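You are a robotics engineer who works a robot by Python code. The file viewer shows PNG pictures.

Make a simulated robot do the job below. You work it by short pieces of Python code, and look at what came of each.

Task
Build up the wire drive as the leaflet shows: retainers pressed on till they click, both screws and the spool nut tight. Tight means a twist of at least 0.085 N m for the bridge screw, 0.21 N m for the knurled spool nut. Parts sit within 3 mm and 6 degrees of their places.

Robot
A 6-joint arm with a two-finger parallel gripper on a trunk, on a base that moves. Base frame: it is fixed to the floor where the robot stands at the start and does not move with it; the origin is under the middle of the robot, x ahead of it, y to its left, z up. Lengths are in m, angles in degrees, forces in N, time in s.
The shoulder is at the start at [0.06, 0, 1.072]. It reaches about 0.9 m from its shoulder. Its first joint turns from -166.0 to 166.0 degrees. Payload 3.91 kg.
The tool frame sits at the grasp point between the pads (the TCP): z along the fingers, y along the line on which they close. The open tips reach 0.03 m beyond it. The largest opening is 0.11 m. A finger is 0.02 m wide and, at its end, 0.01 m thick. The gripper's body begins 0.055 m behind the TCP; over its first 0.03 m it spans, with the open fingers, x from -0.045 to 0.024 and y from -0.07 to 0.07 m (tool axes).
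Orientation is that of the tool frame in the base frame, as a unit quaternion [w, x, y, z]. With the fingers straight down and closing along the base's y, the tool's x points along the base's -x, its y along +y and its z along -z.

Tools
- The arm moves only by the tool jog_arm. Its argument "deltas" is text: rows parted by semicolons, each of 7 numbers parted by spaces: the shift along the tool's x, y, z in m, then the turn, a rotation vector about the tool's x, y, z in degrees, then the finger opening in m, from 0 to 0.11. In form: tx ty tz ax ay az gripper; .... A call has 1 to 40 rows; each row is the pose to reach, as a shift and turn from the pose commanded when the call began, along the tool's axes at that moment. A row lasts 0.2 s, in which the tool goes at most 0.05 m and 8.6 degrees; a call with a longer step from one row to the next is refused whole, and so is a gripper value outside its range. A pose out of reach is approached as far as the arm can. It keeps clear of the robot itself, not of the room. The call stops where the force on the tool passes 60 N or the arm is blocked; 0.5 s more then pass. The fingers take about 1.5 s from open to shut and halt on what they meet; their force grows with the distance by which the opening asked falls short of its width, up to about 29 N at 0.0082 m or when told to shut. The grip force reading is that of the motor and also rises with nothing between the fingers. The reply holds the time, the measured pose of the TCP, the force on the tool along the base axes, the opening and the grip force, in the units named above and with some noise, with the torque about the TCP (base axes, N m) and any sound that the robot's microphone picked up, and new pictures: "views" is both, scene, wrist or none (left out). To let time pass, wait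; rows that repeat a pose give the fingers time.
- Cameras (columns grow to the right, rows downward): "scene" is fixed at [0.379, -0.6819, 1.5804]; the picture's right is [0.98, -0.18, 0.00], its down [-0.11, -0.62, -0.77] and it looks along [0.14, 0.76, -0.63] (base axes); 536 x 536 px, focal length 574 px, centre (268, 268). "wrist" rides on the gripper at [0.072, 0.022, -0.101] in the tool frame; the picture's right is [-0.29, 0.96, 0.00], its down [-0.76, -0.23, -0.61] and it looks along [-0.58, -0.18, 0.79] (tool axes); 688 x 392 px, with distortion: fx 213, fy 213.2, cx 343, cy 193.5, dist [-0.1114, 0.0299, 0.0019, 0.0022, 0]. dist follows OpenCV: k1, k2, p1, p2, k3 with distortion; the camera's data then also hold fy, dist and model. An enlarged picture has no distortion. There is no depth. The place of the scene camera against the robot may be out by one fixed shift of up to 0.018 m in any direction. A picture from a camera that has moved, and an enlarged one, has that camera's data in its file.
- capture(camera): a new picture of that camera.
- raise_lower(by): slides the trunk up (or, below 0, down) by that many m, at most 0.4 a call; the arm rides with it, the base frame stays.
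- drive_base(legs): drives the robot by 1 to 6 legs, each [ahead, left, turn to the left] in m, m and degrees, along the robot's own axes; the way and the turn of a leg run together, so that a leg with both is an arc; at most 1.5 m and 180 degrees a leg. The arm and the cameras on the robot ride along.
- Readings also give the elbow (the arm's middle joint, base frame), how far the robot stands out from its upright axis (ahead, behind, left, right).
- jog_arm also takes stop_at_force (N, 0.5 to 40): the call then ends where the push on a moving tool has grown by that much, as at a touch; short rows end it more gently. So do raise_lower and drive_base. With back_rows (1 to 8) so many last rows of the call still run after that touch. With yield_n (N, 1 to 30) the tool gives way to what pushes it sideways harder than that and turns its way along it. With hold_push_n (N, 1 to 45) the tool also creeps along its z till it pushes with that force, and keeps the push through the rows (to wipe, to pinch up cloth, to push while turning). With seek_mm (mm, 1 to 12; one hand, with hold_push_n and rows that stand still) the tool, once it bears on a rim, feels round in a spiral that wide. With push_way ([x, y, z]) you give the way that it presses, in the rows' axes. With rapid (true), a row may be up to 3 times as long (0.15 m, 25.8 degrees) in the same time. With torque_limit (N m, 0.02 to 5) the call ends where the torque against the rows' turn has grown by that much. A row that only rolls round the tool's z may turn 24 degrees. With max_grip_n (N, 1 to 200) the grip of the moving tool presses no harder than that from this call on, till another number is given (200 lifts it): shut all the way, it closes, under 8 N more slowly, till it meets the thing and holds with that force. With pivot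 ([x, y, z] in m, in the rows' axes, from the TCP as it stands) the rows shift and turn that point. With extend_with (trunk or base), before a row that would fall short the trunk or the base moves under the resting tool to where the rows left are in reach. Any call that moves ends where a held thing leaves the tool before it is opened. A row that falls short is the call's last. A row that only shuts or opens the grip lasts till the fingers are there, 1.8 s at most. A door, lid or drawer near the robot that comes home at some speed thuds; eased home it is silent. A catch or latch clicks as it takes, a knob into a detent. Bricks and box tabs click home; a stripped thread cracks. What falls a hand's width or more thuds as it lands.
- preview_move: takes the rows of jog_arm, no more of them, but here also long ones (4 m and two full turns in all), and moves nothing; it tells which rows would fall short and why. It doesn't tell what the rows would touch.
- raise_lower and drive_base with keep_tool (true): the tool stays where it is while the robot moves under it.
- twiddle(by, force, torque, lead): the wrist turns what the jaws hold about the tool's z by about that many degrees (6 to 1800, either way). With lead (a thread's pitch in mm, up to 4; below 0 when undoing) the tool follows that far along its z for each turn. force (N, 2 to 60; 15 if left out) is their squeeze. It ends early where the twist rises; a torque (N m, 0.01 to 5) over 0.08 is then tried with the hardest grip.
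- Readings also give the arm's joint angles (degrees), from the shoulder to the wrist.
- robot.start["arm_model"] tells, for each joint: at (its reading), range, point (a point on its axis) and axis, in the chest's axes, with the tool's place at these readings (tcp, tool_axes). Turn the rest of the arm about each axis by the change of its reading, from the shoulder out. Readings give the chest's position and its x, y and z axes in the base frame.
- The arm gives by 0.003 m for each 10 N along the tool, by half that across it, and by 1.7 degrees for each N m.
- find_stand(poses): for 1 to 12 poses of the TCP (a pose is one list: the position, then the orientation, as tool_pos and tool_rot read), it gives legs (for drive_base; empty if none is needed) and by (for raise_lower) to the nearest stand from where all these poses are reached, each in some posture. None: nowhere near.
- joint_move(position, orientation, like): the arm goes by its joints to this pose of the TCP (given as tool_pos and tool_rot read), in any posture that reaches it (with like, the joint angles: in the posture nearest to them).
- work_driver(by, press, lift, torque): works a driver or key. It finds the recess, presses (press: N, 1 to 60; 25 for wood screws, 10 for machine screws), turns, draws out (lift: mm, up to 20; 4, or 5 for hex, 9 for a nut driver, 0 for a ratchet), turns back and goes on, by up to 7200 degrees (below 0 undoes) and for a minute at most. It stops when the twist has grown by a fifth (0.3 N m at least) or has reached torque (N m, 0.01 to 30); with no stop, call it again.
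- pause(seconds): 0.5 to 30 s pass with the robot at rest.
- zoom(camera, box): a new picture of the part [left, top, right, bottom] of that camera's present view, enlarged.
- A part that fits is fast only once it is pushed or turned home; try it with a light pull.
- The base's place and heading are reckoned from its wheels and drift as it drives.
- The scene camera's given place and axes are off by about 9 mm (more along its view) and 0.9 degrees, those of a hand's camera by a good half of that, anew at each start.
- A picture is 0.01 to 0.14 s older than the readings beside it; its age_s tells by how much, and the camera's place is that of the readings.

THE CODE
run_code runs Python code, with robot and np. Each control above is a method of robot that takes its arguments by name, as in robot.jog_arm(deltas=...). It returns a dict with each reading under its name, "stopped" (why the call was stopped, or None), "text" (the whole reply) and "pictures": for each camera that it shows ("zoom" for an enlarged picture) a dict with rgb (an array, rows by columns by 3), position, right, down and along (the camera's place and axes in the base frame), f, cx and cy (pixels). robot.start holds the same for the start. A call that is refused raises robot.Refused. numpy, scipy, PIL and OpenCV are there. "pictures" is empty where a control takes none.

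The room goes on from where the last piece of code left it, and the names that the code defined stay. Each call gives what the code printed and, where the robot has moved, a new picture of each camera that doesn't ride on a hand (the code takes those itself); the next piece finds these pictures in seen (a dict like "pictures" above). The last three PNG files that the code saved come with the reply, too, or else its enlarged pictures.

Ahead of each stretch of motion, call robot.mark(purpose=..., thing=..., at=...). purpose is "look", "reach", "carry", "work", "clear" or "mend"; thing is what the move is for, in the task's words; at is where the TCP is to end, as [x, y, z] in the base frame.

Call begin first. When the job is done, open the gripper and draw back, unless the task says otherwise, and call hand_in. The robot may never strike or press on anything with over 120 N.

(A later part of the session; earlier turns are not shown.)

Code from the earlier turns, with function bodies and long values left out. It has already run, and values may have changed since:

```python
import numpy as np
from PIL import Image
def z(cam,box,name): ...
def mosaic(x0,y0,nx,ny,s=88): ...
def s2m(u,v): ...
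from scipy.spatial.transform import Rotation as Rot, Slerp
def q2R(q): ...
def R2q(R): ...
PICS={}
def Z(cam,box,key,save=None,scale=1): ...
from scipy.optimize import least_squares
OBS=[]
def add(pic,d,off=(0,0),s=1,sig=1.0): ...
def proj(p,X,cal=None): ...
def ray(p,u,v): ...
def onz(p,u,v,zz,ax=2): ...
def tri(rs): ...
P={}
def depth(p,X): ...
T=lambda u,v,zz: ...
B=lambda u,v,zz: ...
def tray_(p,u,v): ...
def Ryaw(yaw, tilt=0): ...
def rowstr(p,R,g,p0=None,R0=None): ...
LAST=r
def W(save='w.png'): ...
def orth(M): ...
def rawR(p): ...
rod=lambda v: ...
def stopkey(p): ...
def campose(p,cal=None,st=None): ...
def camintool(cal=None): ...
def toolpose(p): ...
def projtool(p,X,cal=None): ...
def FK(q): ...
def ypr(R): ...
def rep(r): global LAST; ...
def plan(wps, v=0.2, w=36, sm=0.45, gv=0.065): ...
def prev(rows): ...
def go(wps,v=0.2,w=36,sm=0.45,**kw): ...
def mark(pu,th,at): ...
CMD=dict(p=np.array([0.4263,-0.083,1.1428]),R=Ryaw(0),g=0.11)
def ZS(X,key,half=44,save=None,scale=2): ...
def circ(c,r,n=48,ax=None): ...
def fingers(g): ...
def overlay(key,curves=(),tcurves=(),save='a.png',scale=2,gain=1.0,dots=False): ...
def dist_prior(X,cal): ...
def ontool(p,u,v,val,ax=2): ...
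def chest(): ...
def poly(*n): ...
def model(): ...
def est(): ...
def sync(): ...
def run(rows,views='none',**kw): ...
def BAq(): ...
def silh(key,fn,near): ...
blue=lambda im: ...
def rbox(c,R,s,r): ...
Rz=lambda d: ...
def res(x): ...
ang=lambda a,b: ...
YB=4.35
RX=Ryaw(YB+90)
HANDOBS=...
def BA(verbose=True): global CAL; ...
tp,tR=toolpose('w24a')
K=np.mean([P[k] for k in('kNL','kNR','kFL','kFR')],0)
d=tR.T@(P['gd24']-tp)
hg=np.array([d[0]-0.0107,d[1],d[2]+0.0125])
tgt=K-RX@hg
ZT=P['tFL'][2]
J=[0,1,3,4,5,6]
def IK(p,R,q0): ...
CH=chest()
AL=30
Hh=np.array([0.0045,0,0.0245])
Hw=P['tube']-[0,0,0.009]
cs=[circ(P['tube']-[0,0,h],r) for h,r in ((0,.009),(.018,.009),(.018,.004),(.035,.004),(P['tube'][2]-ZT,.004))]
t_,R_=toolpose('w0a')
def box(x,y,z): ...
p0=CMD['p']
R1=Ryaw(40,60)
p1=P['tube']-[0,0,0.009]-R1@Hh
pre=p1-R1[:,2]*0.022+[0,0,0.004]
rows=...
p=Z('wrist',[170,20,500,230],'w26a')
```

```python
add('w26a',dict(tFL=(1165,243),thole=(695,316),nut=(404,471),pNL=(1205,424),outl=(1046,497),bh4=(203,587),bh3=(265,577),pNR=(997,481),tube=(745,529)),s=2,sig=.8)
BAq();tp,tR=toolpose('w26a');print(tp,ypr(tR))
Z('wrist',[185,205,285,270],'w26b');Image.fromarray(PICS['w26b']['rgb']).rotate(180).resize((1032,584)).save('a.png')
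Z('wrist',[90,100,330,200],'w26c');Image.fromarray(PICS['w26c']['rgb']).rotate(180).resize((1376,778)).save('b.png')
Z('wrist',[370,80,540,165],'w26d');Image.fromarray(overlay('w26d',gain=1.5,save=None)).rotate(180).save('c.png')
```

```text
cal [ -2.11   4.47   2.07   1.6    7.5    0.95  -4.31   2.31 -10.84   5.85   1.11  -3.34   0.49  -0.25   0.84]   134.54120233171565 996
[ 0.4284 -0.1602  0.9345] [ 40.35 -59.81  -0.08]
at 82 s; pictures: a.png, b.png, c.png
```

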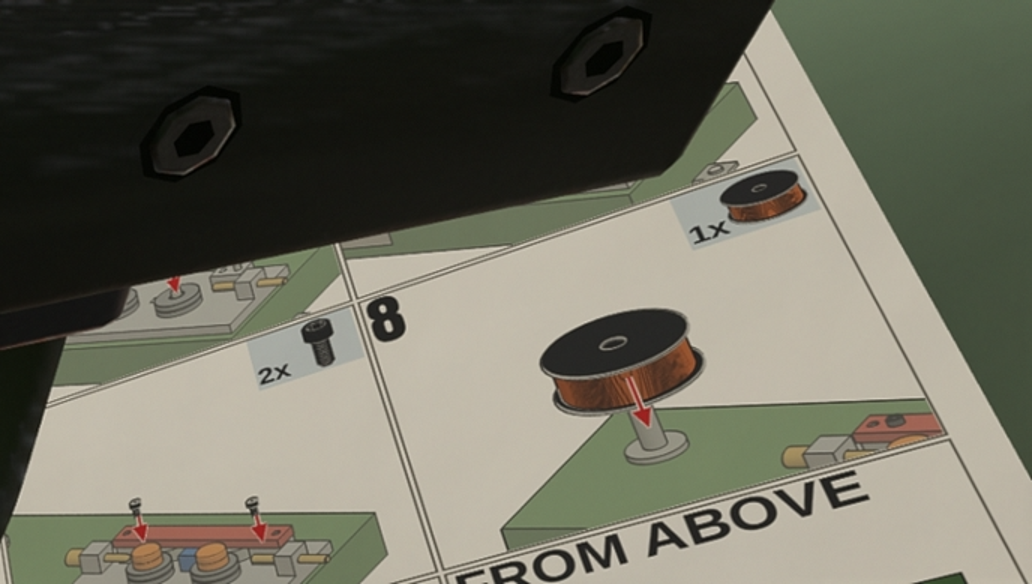

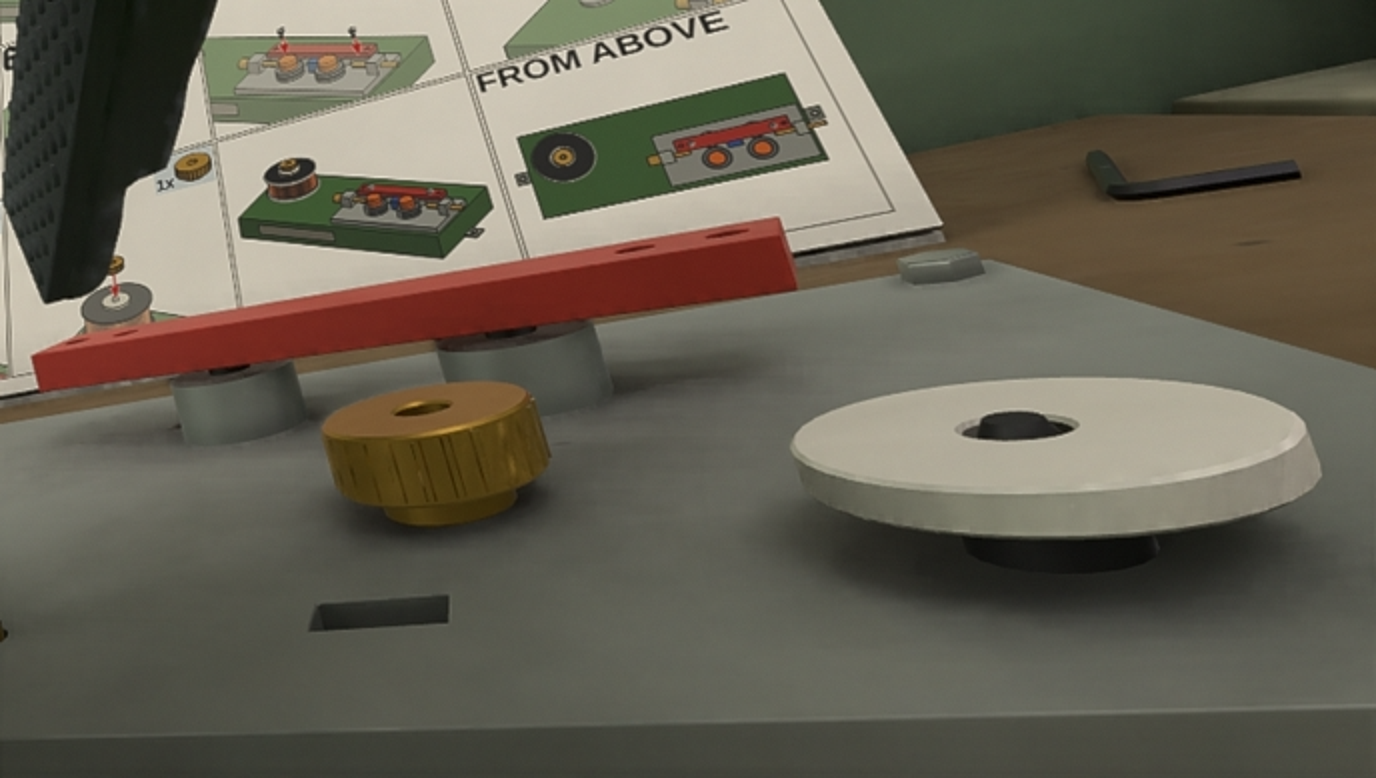

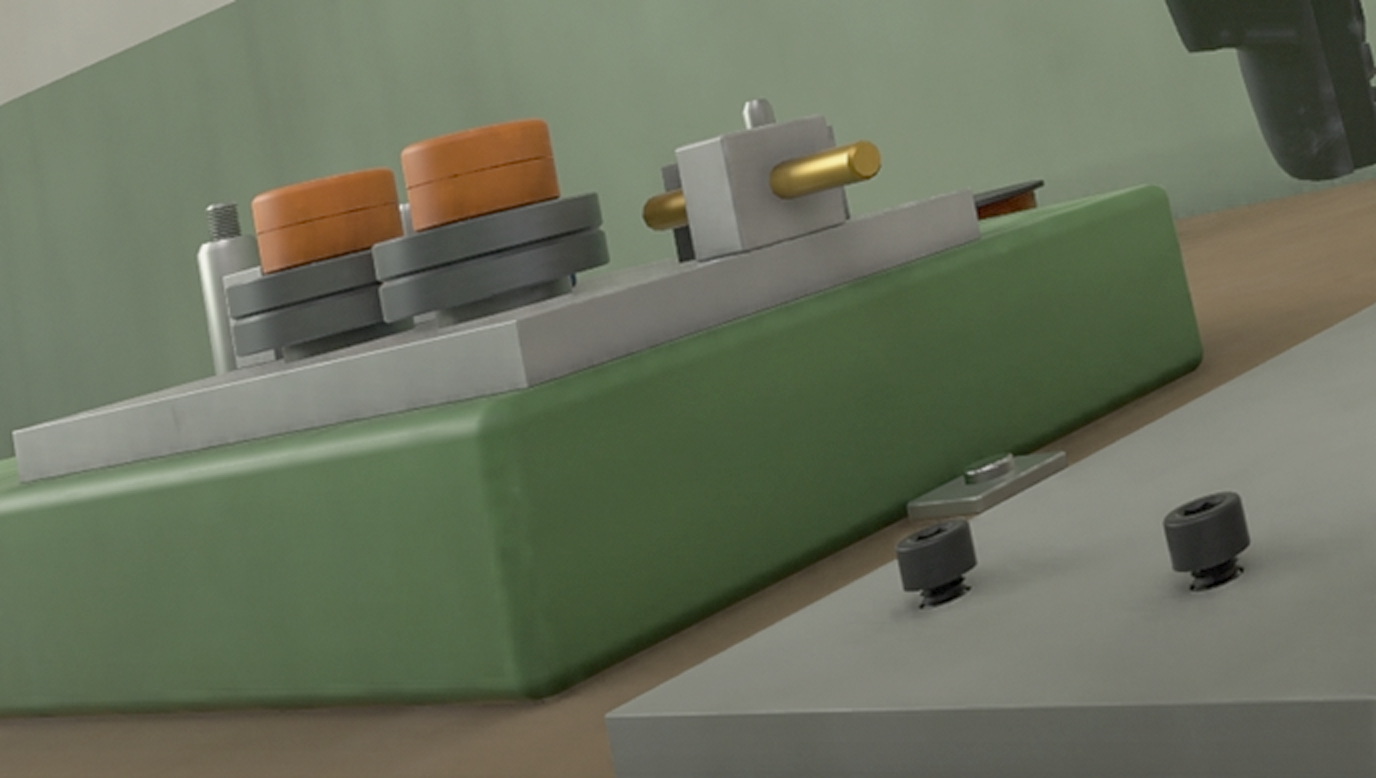

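```python
f180=lambda d:{k:(1375-u,777-v) for k,(u,v) in d.items()}
add('w26c',f180(dict(nut=(423,408),wash=(1017,429),bh4=(728,233),bh3=(635,249))),s=2,sig=.7)
add('w26d',f180(dict(tFL=(607,716),s1=(934,531),s2=(1202,505),outl=(866,160),pNL=(519,320),pFL=(13,431),pNR=(972,191),spin=(220,206))),s=2,sig=.8)
BAq();tp,tR=toolpose('w26a');print(tp,ypr(tR),P['tube'],P['tFL'])
CMD['p']=CMD['p']+0.5*(tp-CMD['p'])
p1=P['tube']-[0,0,0.009]-R1@Hh
mark('reach','inlet tube',p1)
rows=plan([(p1,R1,0.03)],v=0.035,sm=0.3)+[(p1,R1,0.0)]
r=run(rows)
p=Z('wrist',[170,20,500,230],'w27a');print(toolpose(p)[0])
overlay('w27a',[[P[k]] for k in ('nut','bh3','bh4','bh1','bh2','tube','s1','s2','sp1','tFL','tFR','thole','pNL','pNR','outl')],[],save='a.png',gain=1.4)
dT=np.array([np.cos(np.radians(AL)),0,np.sin(np.radians(AL))])
def tubec(H,d): return [circ(H+d*h,r,ax=d) for h,r in ((-.009,.009),(.009,.009),(.03,.004),(.053,.004))]
Z('wrist',[280,70,410,190],'w27b');overlay('w27b',[],tubec(Hh,dT),save='b.png',gain=1.6);
```

```text
cal [ -1.8    4.2    1.99   1.29   7.19   0.82  -4.31   2.24 -10.79   5.62   1.21  -3.72   0.49  -0.21   0.84]   141.857578112925 1020
[ 0.4283 -0.1602  0.9346] [ 40.37 -59.83  -0.11] [ 0.4578 -0.1338  0.9136] [0.4173 0.0036 0.8622]
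t 83.6 stopped None 
 pos [0.4443, -0.145, 0.9206] fk [ 0.4454 -0.1445  0.9214] cmd [ 0.4433 -0.146   0.9208] 
 ypr [ 40.14 -59.63   0.05] [ 40.43 -59.78   0.03] [ 40. -60.  -0.] 
 F [0.3, 0.2, -0.5] T [-0.02, 0.0, 0.04] grip 0.0164 29.3 q [75.1, 59.5, 0.0, 75.2, 51.5, 84.9, -139.9] [-0.512, 0.078]
 >> joints allow a turn about the tool's z of: [310.0, -30.0]
 est [ 0.4448 -0.1452  0.9213]
[ 0.4444 -0.1466  0.9207]
at 84 s; pictures: scene, a.png, b.png
```

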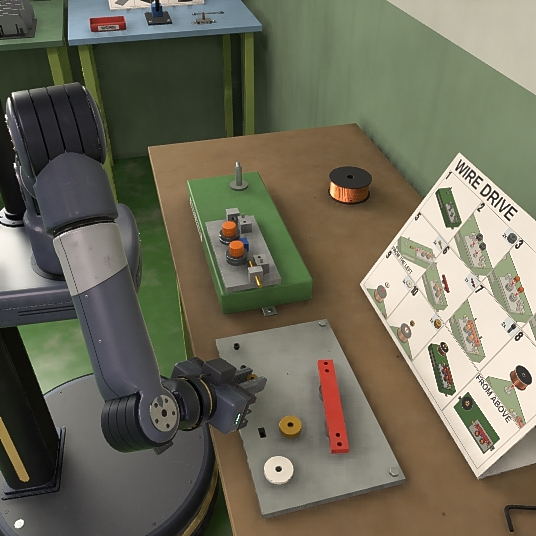

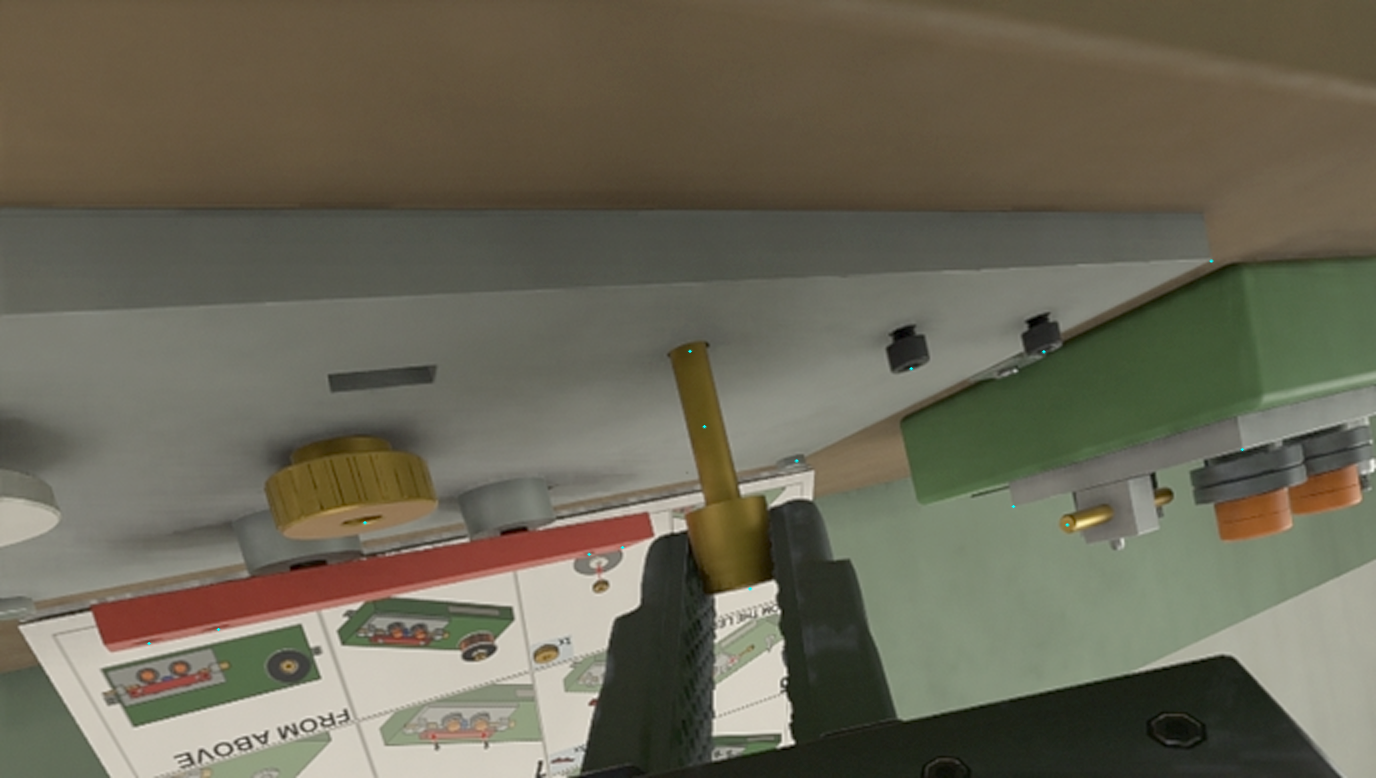

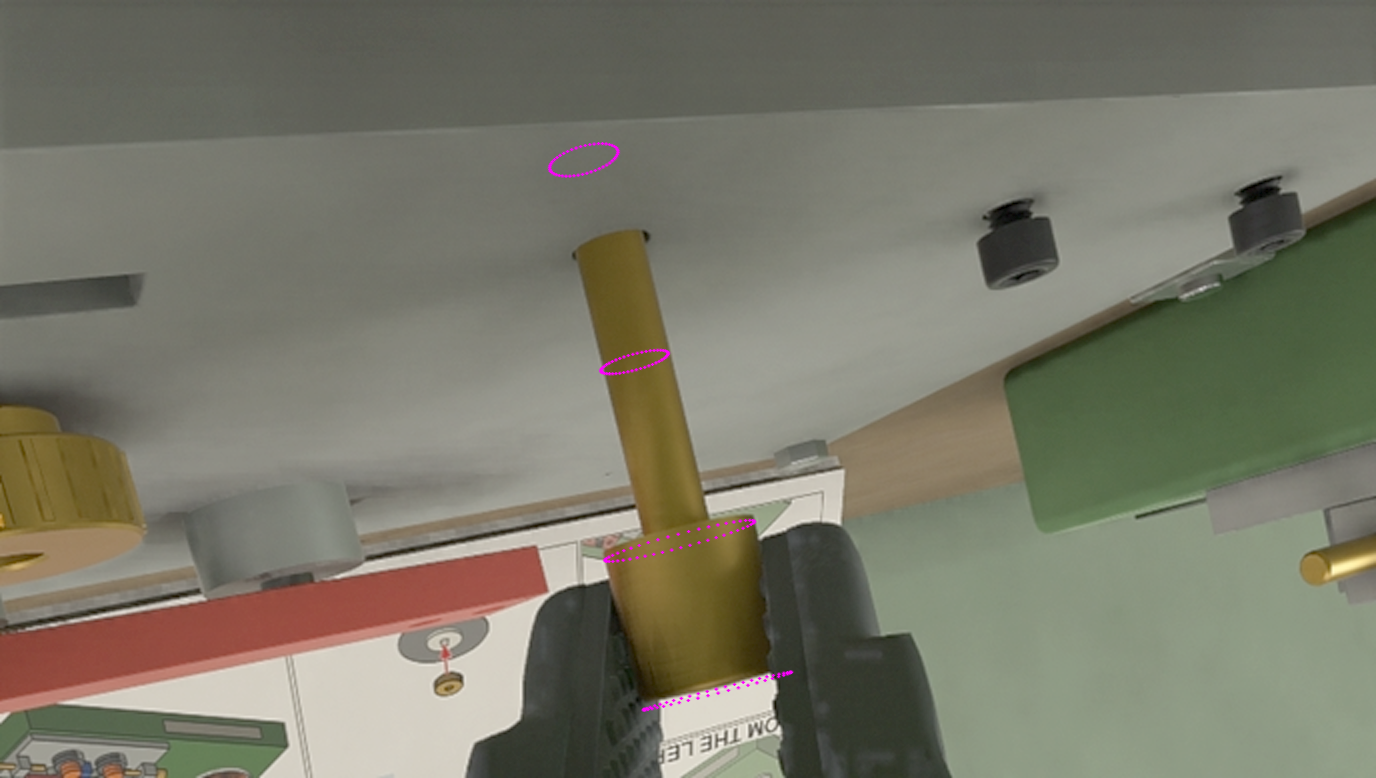

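```python
add('w27a',dict(tFL=(1210,260),nut=(361,520),pNL=(1243,448),outl=(1066,523),bh4=(144,641),bh3=(213,627),pNR=(1014,505),thole=(689,350)),s=2,sig=.9)
add('w27b',dict(s2=(1022,273),s1=(1271,240),thole=(611,246)),s=2,sig=1)
BAq();tp,tR=toolpose('w27a');print(tp,ypr(tR))
Ht=tR.T@(P['tube']-[0,0,.009]-tp);dt_=tR.T@[0,0,-1];print(Ht,dt_,np.degrees(np.arctan2(dt_[2],dt_[0])))
U=np.array([-np.sin(np.radians(YB)),np.cos(np.radians(YB)),0]);Lx=np.array([U[1],-U[0],0])
Fm=(P['iFL']+P['iFR'])/2;Fc=P['inl']+U*((Fm-P['inl'])@U);print(Fc,Fm,(Fm-P['inl'])@Lx,P['outl'],(P['outl']-P['inl'])@Lx,P['pFL'])
R2=Ryaw(YB+90,-AL);print(R2@dT,-U)
Ht[1]=0
pre=Fc+U*(0.053+0.006)-R2@Ht
p0=CMD['p']
rows=plan([(p0+[0,0,0.016],None,None,0.035),(p0+[0,0,0.06],None,None,0.12),([0.46,0.0,1.05],Ryaw(62,24),None),(pre+[0,0,0.07],R2,None),(pre+[0,0,0.02],None,None,0.1),(pre,None,None,0.04)],v=0.18,w=36)
prev(rows)
q=np.array(LAST['joint angles'])
for p_,R_,g in rows:
    q,c=IK(p_,R_,q)
    print(q.round(0),'tip',p_+R_@(Ht+dT*.053),'cam',(p_+R_@camintool()[0]).round(3),'spin in tool',(R_.T@(P['spin']-p_)).round(3))
```

```text
cal [ -1.74   4.53   2.24   1.35   7.15   0.85  -4.32   2.04 -10.49   5.51   1.28  -3.72   0.5    0.03   0.82]   148.4182576552011 1048
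[ 0.4446 -0.1462  0.921 ] [ 40.21 -59.99   0.19]
[0.0054 0.0009 0.0241] [ 0.866  -0.0017  0.5001] 30.00568873500699
[0.4852 0.2876 0.925 ] [0.4859 0.2877 0.9358] 0.0006963356959057825 [0.5034 0.0553 0.9242] 0.000571813548949324 [0.4311 0.2833 0.9119]
[ 0.0758 -0.9971 -0.    ] [ 0.0758 -0.9971 -0.    ]
28 rows: every row is in reach
[  75.   59.    0.   75.   52.   85. -140.] tip [ 0.4572 -0.1343  0.8526] cam [ 0.327 -0.218  0.911] spin in tool [-0.249  0.39   0.35 ]
[  75.   59.    0.   75.   52.   85. -140.] tip [ 0.4572 -0.1343  0.857 ] cam [ 0.327 -0.218  0.915] spin in tool [-0.245  0.39   0.353]
[  75.   58.    0.   75.   52.   86. -139.] tip [ 0.4572 -0.1343  0.8655] cam [ 0.327 -0.218  0.923] spin in tool [-0.238  0.39   0.357]
[  75.   56.    0.   76.   52.   87. -138.] tip [ 0.4572 -0.1343  0.8807] cam [ 0.327 -0.218  0.939] spin in tool [-0.225  0.39   0.364]
[  75.   53.    0.   76.   51.   88. -136.] tip [ 0.4568 -0.1314  0.9004] cam [ 0.328 -0.215  0.961] spin in tool [-0.215  0.384  0.372]
[  74.   49.    0.   79.   48.   86. -135.] tip [ 0.4554 -0.1207  0.9164] cam [ 0.332 -0.206  0.985] spin in tool [-0.226  0.36   0.368]
[  71.   44.    0.   83.   44.   84. -135.] tip [ 0.4533 -0.1029  0.9279] cam [ 0.34  -0.189  1.011] spin in tool [-0.256  0.32   0.352]
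[  67.   39.    0.   86.   40.   81. -134.] tip [ 0.4513 -0.0842  0.9393] cam [ 0.349 -0.17   1.036] spin in tool [-0.283  0.278  0.331]
[  64.   33.    0.   89.   35.   78. -132.] tip [ 0.4496 -0.0658  0.9515] cam [ 0.36  -0.149  1.062] spin in tool [-0.305  0.237  0.307]
[  59.   29.    0.   92.   30.   76. -128.] tip [ 0.4484 -0.0475  0.9644] cam [ 0.371 -0.126  1.087] spin in tool [-0.322  0.198  0.281]
[  54.   24.    0.   95.   25.   74. -125.] tip [ 0.4481 -0.0278  0.9757] cam [ 0.383 -0.1    1.109] spin in tool [-0.333  0.16   0.251]
[  48.   19.    0.   99.   21.   70. -121.] tip [ 0.449  -0.0038  0.9813] cam [ 0.393 -0.067  1.123] spin in tool [-0.335  0.126  0.214]
[  42.   15.    0.  104.   17.   65. -117.] tip [0.4511 0.0241 0.9817] cam [ 0.401 -0.029  1.13 ] spin in tool [-0.329  0.095  0.172]
[  34.   11.    0.  108.   12.   61. -110.] tip [0.4537 0.053  0.9817] cam [0.409 0.011 1.135] spin in tool [-0.315  0.066  0.133]
[  25.    8.    0.  112.    7.   57. -102.] tip [0.4567 0.0823 0.9822] cam [0.417 0.052 1.139] spin in tool [-0.295  0.04   0.098]
[ 15.   7.   0. 114.  -0.  55. -91.] tip [0.46   0.112  0.9832] cam [0.424 0.094 1.143] spin in tool [-0.27   0.017  0.069]
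[  4.   7.   0. 115.  -7.  55. -80.] tip [0.4636 0.1423 0.9845] cam [0.432 0.137 1.146] spin in tool [-0.241 -0.003  0.045]
[ -7.   8.   0. 115. -13.  57. -69.] tip [0.4676 0.1731 0.9863] cam [0.439 0.181 1.148] spin in tool [-0.208 -0.019  0.026]
[-16.  11.   0. 113. -19.  60. -59.] tip [0.4718 0.2045 0.9883] cam [0.445 0.226 1.15 ] spin in tool [-0.174 -0.032  0.014]
[-25.  15.   0. 110. -22.  64. -52.] tip [0.4763 0.2365 0.9906] cam [0.451 0.271 1.15 ] spin in tool [-0.138 -0.04   0.008]
[-32.  20.   0. 107. -25.  68. -47.] tip [0.4809 0.2677 0.992 ] cam [0.457 0.314 1.148] spin in tool [-0.105 -0.045  0.008]
[-36.  24.   0. 104. -26.  70. -44.] tip [0.4838 0.2875 0.9857] cam [0.46  0.342 1.14 ] spin in tool [-0.08  -0.046  0.004]
[-38.  27.   0. 104. -27.  69. -43.] tip [0.4847 0.2936 0.9702] cam [0.461 0.35  1.123] spin in tool [-0.066 -0.046 -0.009]
[-38.  29.   0. 105. -27.  66. -41.] tip [0.4847 0.2936 0.9527] cam [0.461 0.35  1.106] spin in tool [-0.057 -0.046 -0.024]
[-38.  31.   0. 106. -28.  64. -40.] tip [0.4847 0.2936 0.94  ] cam [0.461 0.35  1.093] spin in tool [-0.051 -0.046 -0.035]
[-38.  32.   0. 106. -28.  63. -39.] tip [0.4847 0.2936 0.9318] cam [0.461 0.35  1.085] spin in tool [-0.047 -0.046 -0.042]
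[-38.  33.   0. 106. -28.  62. -39.] tip [0.4847 0.2936 0.9268] cam [0.461 0.35  1.08 ] spin in tool [-0.044 -0.046 -0.046]
[-38.  33.   0. 106. -28.  62. -39.] tip [0.4847 0.2936 0.925 ] cam [0.461 0.35  1.078] spin in tool [-0.044 -0.046 -0.048]
at 84 s; pictures: scene
```

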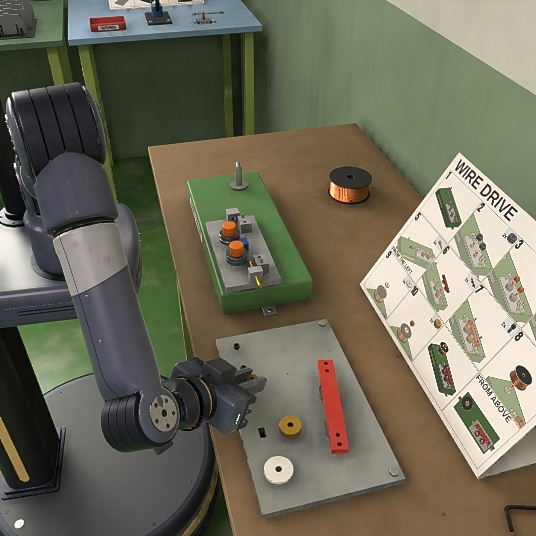

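```python
Fc=np.r_[Fm[:2],0.9243]
pre=Fc+U*(0.053+0.006)-R2@Ht
CMD['p']=CMD['p']+[0.0004,0,0]
p0=CMD['p']
rows=plan([(p0+[0,0,0.016],None,None,0.035),(p0+[0,0,0.06],None,None,0.12),([0.46,0.0,1.05],Ryaw(62,24),None),(pre+[0,0,0.07],R2,None),(pre+[0,0,0.02],None,None,0.1),(pre,None,None,0.04)],v=0.18,w=36)
mark('carry','inlet tube',pre)
r=run(rows)
p=Z('wrist',[170,10,500,220],'w28a');print(toolpose(p)[0])
overlay('w28a',model(),tubec(Ht,dT),save='a.png',gain=1.2)
ZS(Fc+U*.03,'s28',half=25,save='b.png',scale=2);
```

```text
t 90.3 stopped None 
 pos [0.4801, 0.3653, 0.9412] fk [0.4796 0.3634 0.9417] cmd [0.4801 0.3632 0.9424] 
 ypr [94.48 29.94  0.11] [94.5  29.93 -0.03] [94.35 30.    0.  ] 
 F [0.0, -0.7, -0.7] T [0.03, 0.0, 0.0] grip 0.0166 29.2 q [-37.6, 33.0, 0.0, 106.1, -28.4, 61.5, -38.6] [-0.512, 0.078]
 >> joints allow a turn about the tool's z of: [210.0, -130.0]
 est [0.4796 0.3636 0.9418]
[0.4807 0.3649 0.9428]
at 90 s; pictures: scene, a.png, b.png
```

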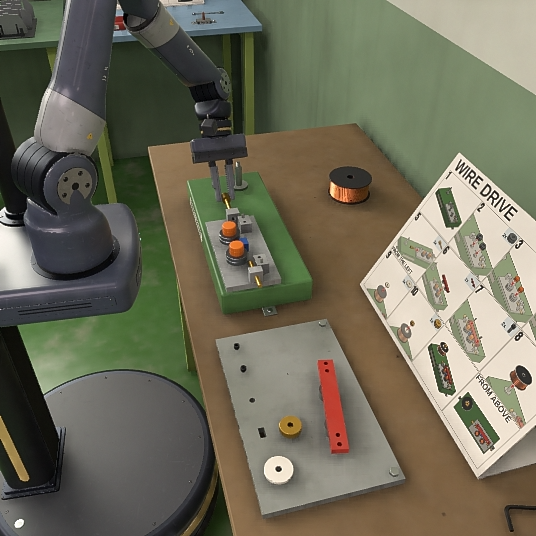

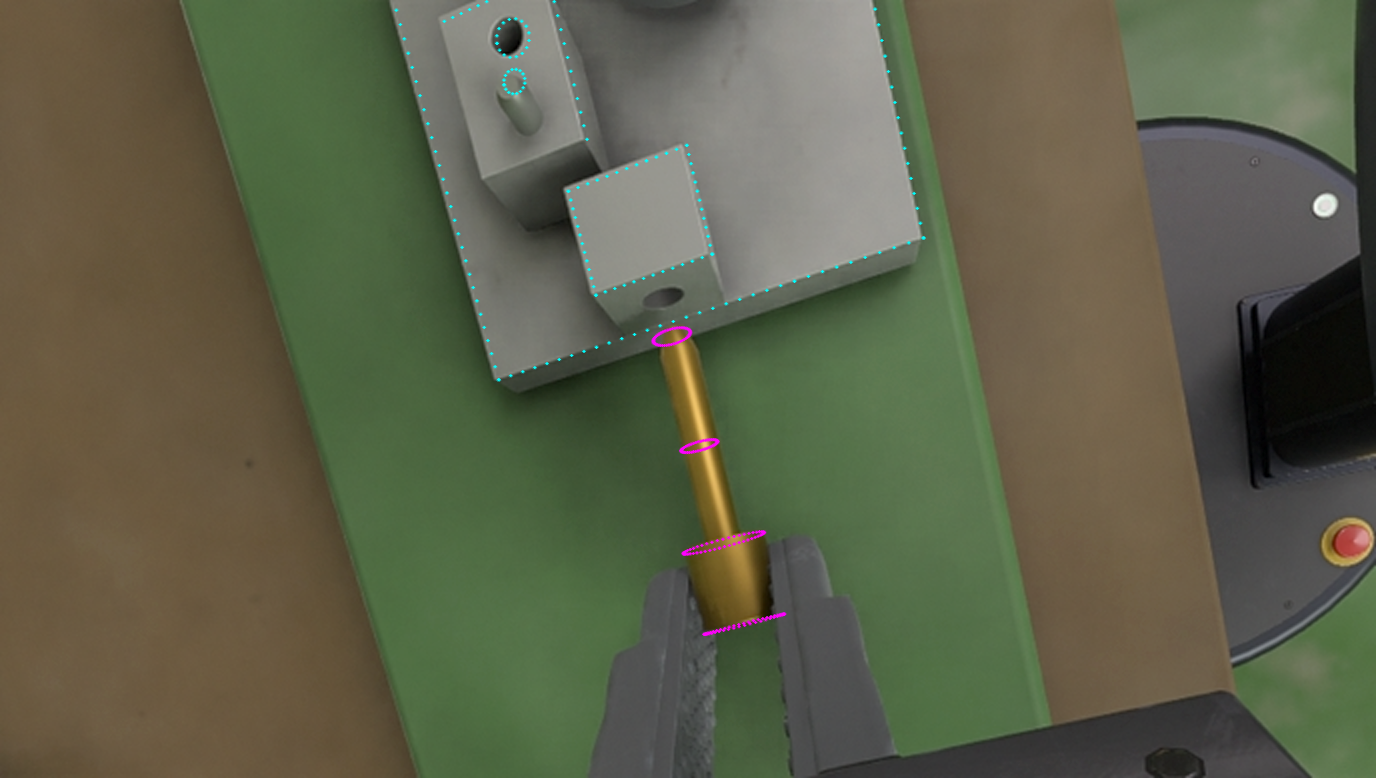

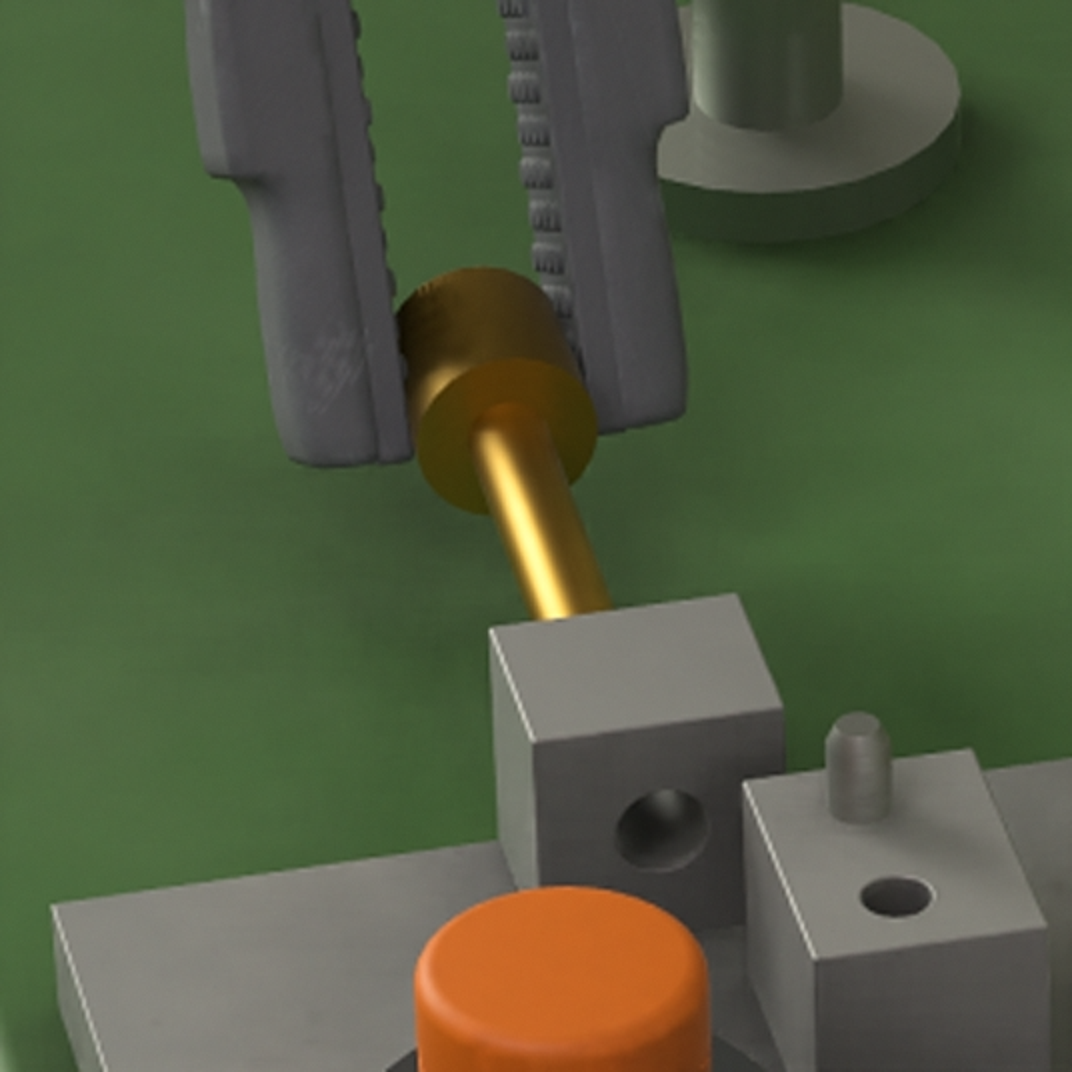

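```python
add('w28a',dict(holeF=(508,37),pinF=(511,82),aNR=(439,19),aFL=(585,139),iNR=(564,188),iNL=(684,144),iFL=(712,254),iFR=(593,295),pFR=(495,380),pFL=(921,238),inlF=(663,298)),s=2,sig=.6)
add('s28',dict(iFL=(489,628),iFR=(738,594),iNL=(533,742),iNR=(783,707),inl=(661,829),pinF=(857,724),holeF=(898,896),aFL=(743,783),aNL=(815,959),aNR=(1046,925),pFL=(51,906)),s=2,sig=1.5)
OBS[:]=[o for o in OBS if o[1]!='inlF']
HANDOBS+=[('s28','w28a',(1,0.0083),412/2,461/2,2.5)]
BAq();tp,tR=toolpose('w28a');print(tp,ypr(tR),CMD['p'])
Fm=(P['iFL']+P['iFR'])/2
C,d=ray('w28a',663.5/2,298.5/2);X=C+d*((Fm-C)@U)/(d@U);print('bore',X,Fm,P['inl'],(X-P['inl'])@Lx,(X-Fm)@Lx)
Ht2=Ht+dT*0.0003+[0,0.0003,0];dT2=dT+[0,0.008,0];dT2/=np.linalg.norm(dT2)
Z('wrist',[290,60,400,180],'w28b');overlay('w28b',[circ(X,.0045,ax=U)],tubec(Ht2,dT2),save='a.png',gain=1.2)
overlay('s28',[tp+c@tR.T for c in tubec(Ht2,dT2)+[circ(Ht2+dT2*h,.004,ax=dT2) for h in (.009,.042)]]+[circ(P['inl'],.0045,ax=U)],save='b.png')
tip=tp+tR@(Ht2+dT2*.053);print('tip',tip,(tip-X)@Lx,(tip-X)@U,tR@dT2)
```

```text
cal [ -2.38   4.79   2.32   1.6    7.79   0.19  -4.39   2.01 -10.48   5.32   1.61  -3.54   0.48   0.09   0.85]   159.91067055388228 1098
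[0.4803 0.3647 0.9422] [94.52 29.85  0.1 ] [0.4801 0.3632 0.9424]
bore [0.486  0.2877 0.9246] [0.4859 0.2877 0.936 ] [0.4869 0.2667 0.925 ] 0.0007099623159391734 0.0001501789960434535
tip [0.485  0.2949 0.9239] -0.0004078404143568095 0.0071968347678346084 [ 0.07   -0.9975 -0.0026]
at 90 s; pictures: a.png, b.png
```

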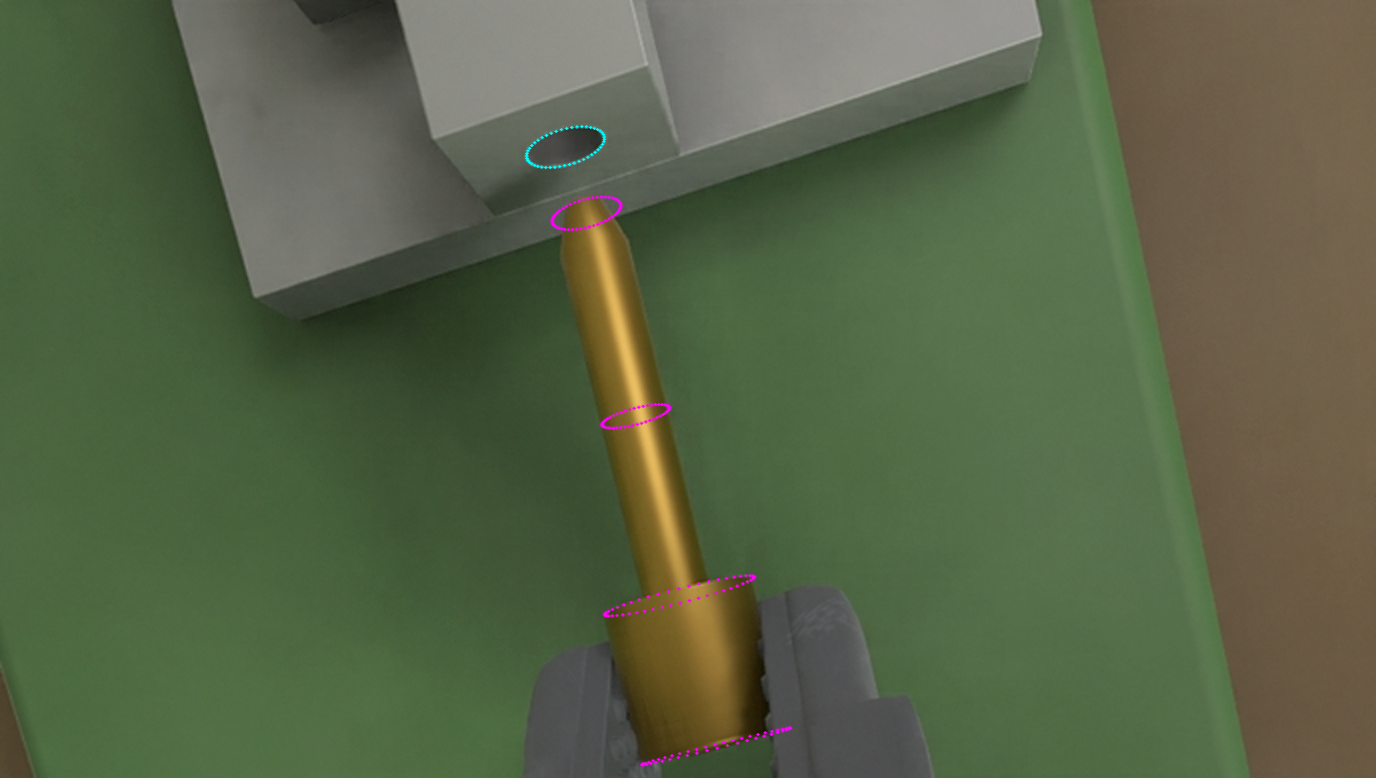

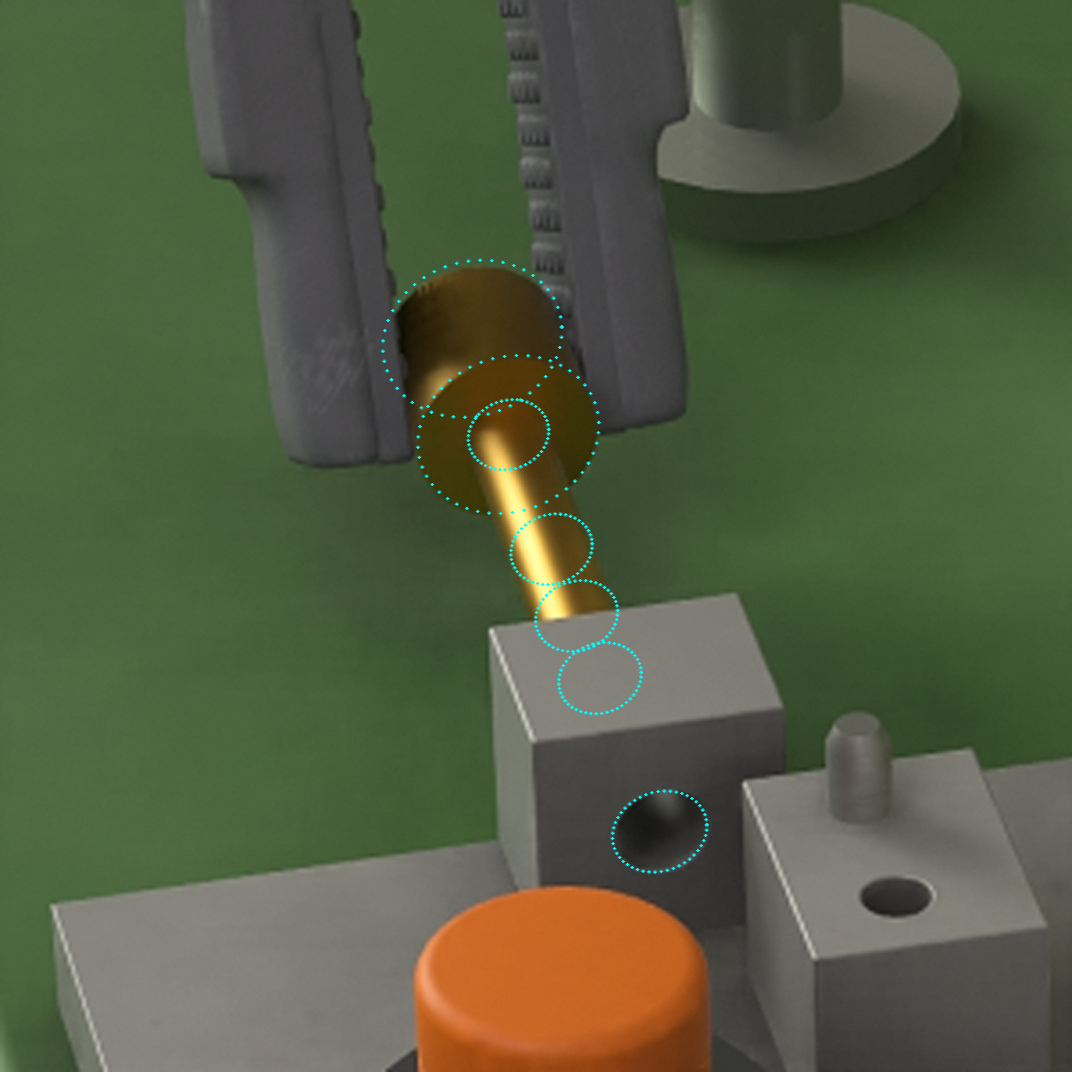

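```python
BORE=X.copy()
p0=CMD['p'];a=p0+Lx*0.0005+[0,0,0.001]-U*0.003
end=a-U*0.050
mark('carry','inlet tube',end+U*0.003)
r=go([(a,R2,None,0.008),(a-U*0.012,None,None,0.012),(a-U*0.042,None,None,0.022),(end,None,None,0.01)],sm=0.3,stop_at_force=5)
print('travel',(a-CMD['p'])@U)
p=Z('wrist',[170,10,500,220],'w29a');tp,tR=toolpose(p);print(tp)
overlay('w29a',model(),tubec(Ht2,dT2),save='a.png',gain=1.2)
ZS(Fc,'s29',half=25,save='b.png',scale=1.5);
```

```text
t 94.4 stopped None 
 pos [0.4832, 0.313, 0.9415] fk [0.4836 0.3127 0.9433] cmd [0.4846 0.3104 0.9434] 
 ypr [94.56 29.76  0.12] [94.51 29.68 -0.1 ] [94.35 30.    0.  ] 
 F [0.3, 2.6, -1.7] T [0.08, 0.04, 0.01] grip 0.0165 29.1 q [-30.4, 30.1, 0.0, 110.9, -32.0, 57.3, -42.2] [-0.512, 0.078]
 >> joints allow a turn about the tool's z of: [210.0, -130.0]
 est [0.4833 0.3123 0.9428]
travel 0.049999999999999885
[0.4855 0.3143 0.943 ]
at 94 s; pictures: scene, a.png, b.png
```

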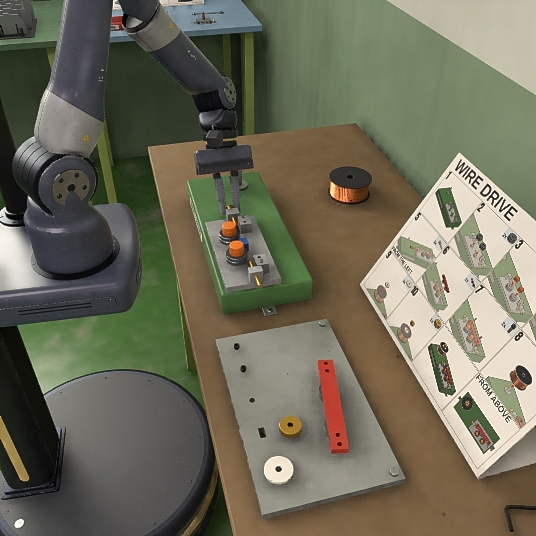

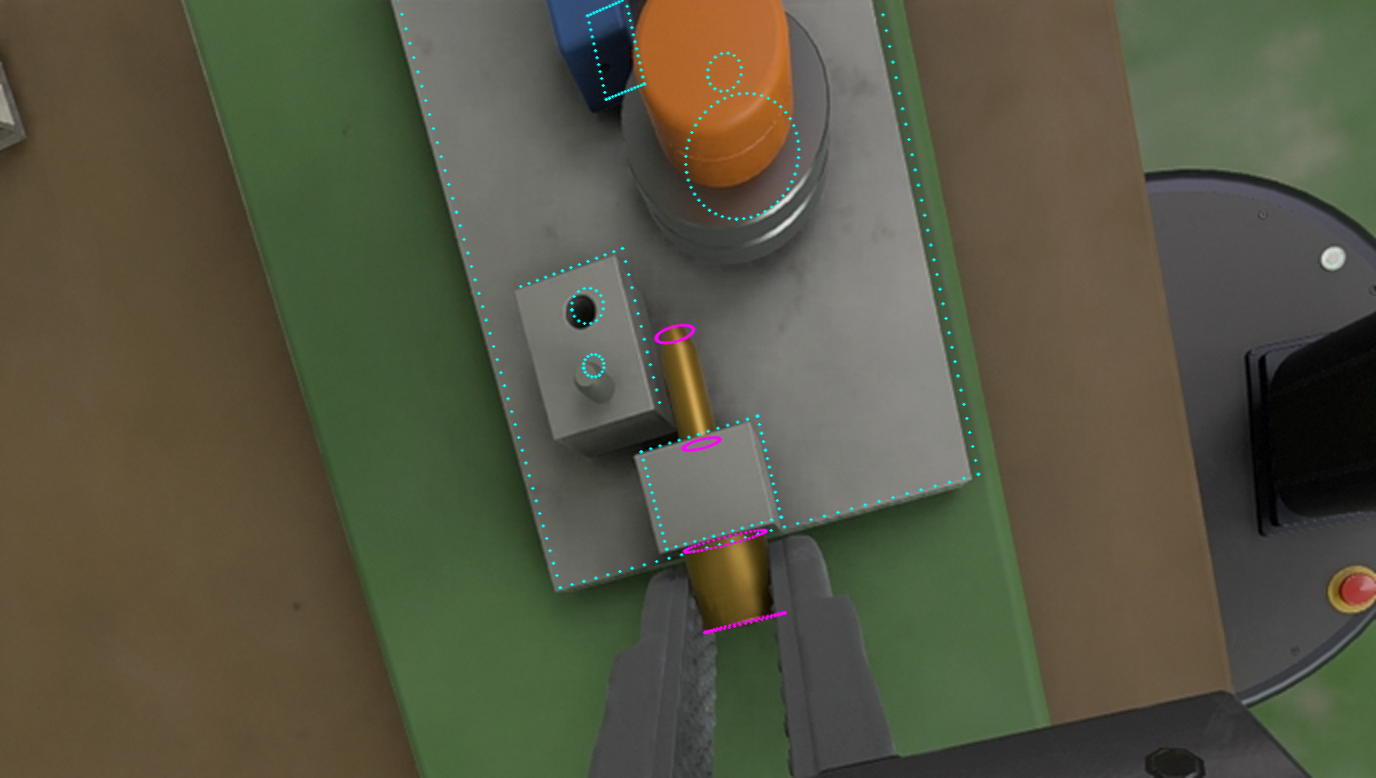

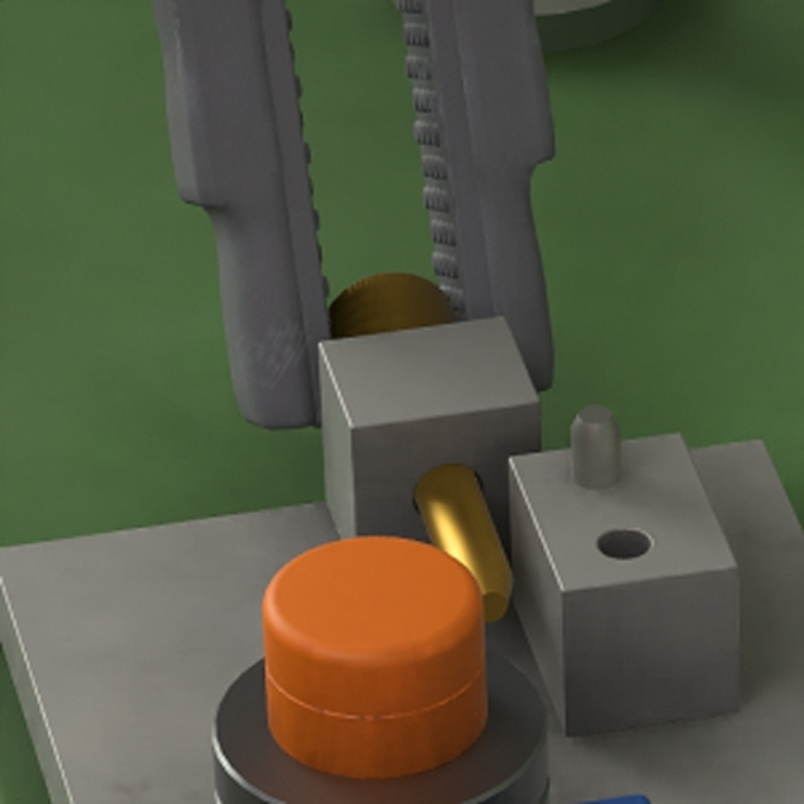

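```python
e2=CMD['p']-U*0.0012-[0,0,0.0003]
mark('work','inlet tube',e2)
r=go([(e2,R2,None,0.006)],sm=0.1)
Z('wrist',[300,115,390,185],'w30a');overlay('w30a',save='a.png',gain=1.5);
```

```text
t 95.0 stopped None 
 pos [0.4834, 0.313, 0.9416] fk [0.4843 0.3122 0.943 ] cmd [0.4847 0.3092 0.9431] 
 ypr [94.51 29.61 -0.07] [94.54 29.53 -0.12] [94.35 30.    0.  ] 
 F [-2.9, 11.4, -0.3] T [0.15, 0.03, 0.01] grip 0.0165 28.9 q [-30.2, 30.1, 0.0, 110.9, -32.0, 57.1, -42.4] [-0.512, 0.078]
 >> joints allow a turn about the tool's z of: [210.0, -130.0]
 est [0.4838 0.312  0.9427]
at 95 s; pictures: scene, a.png
```

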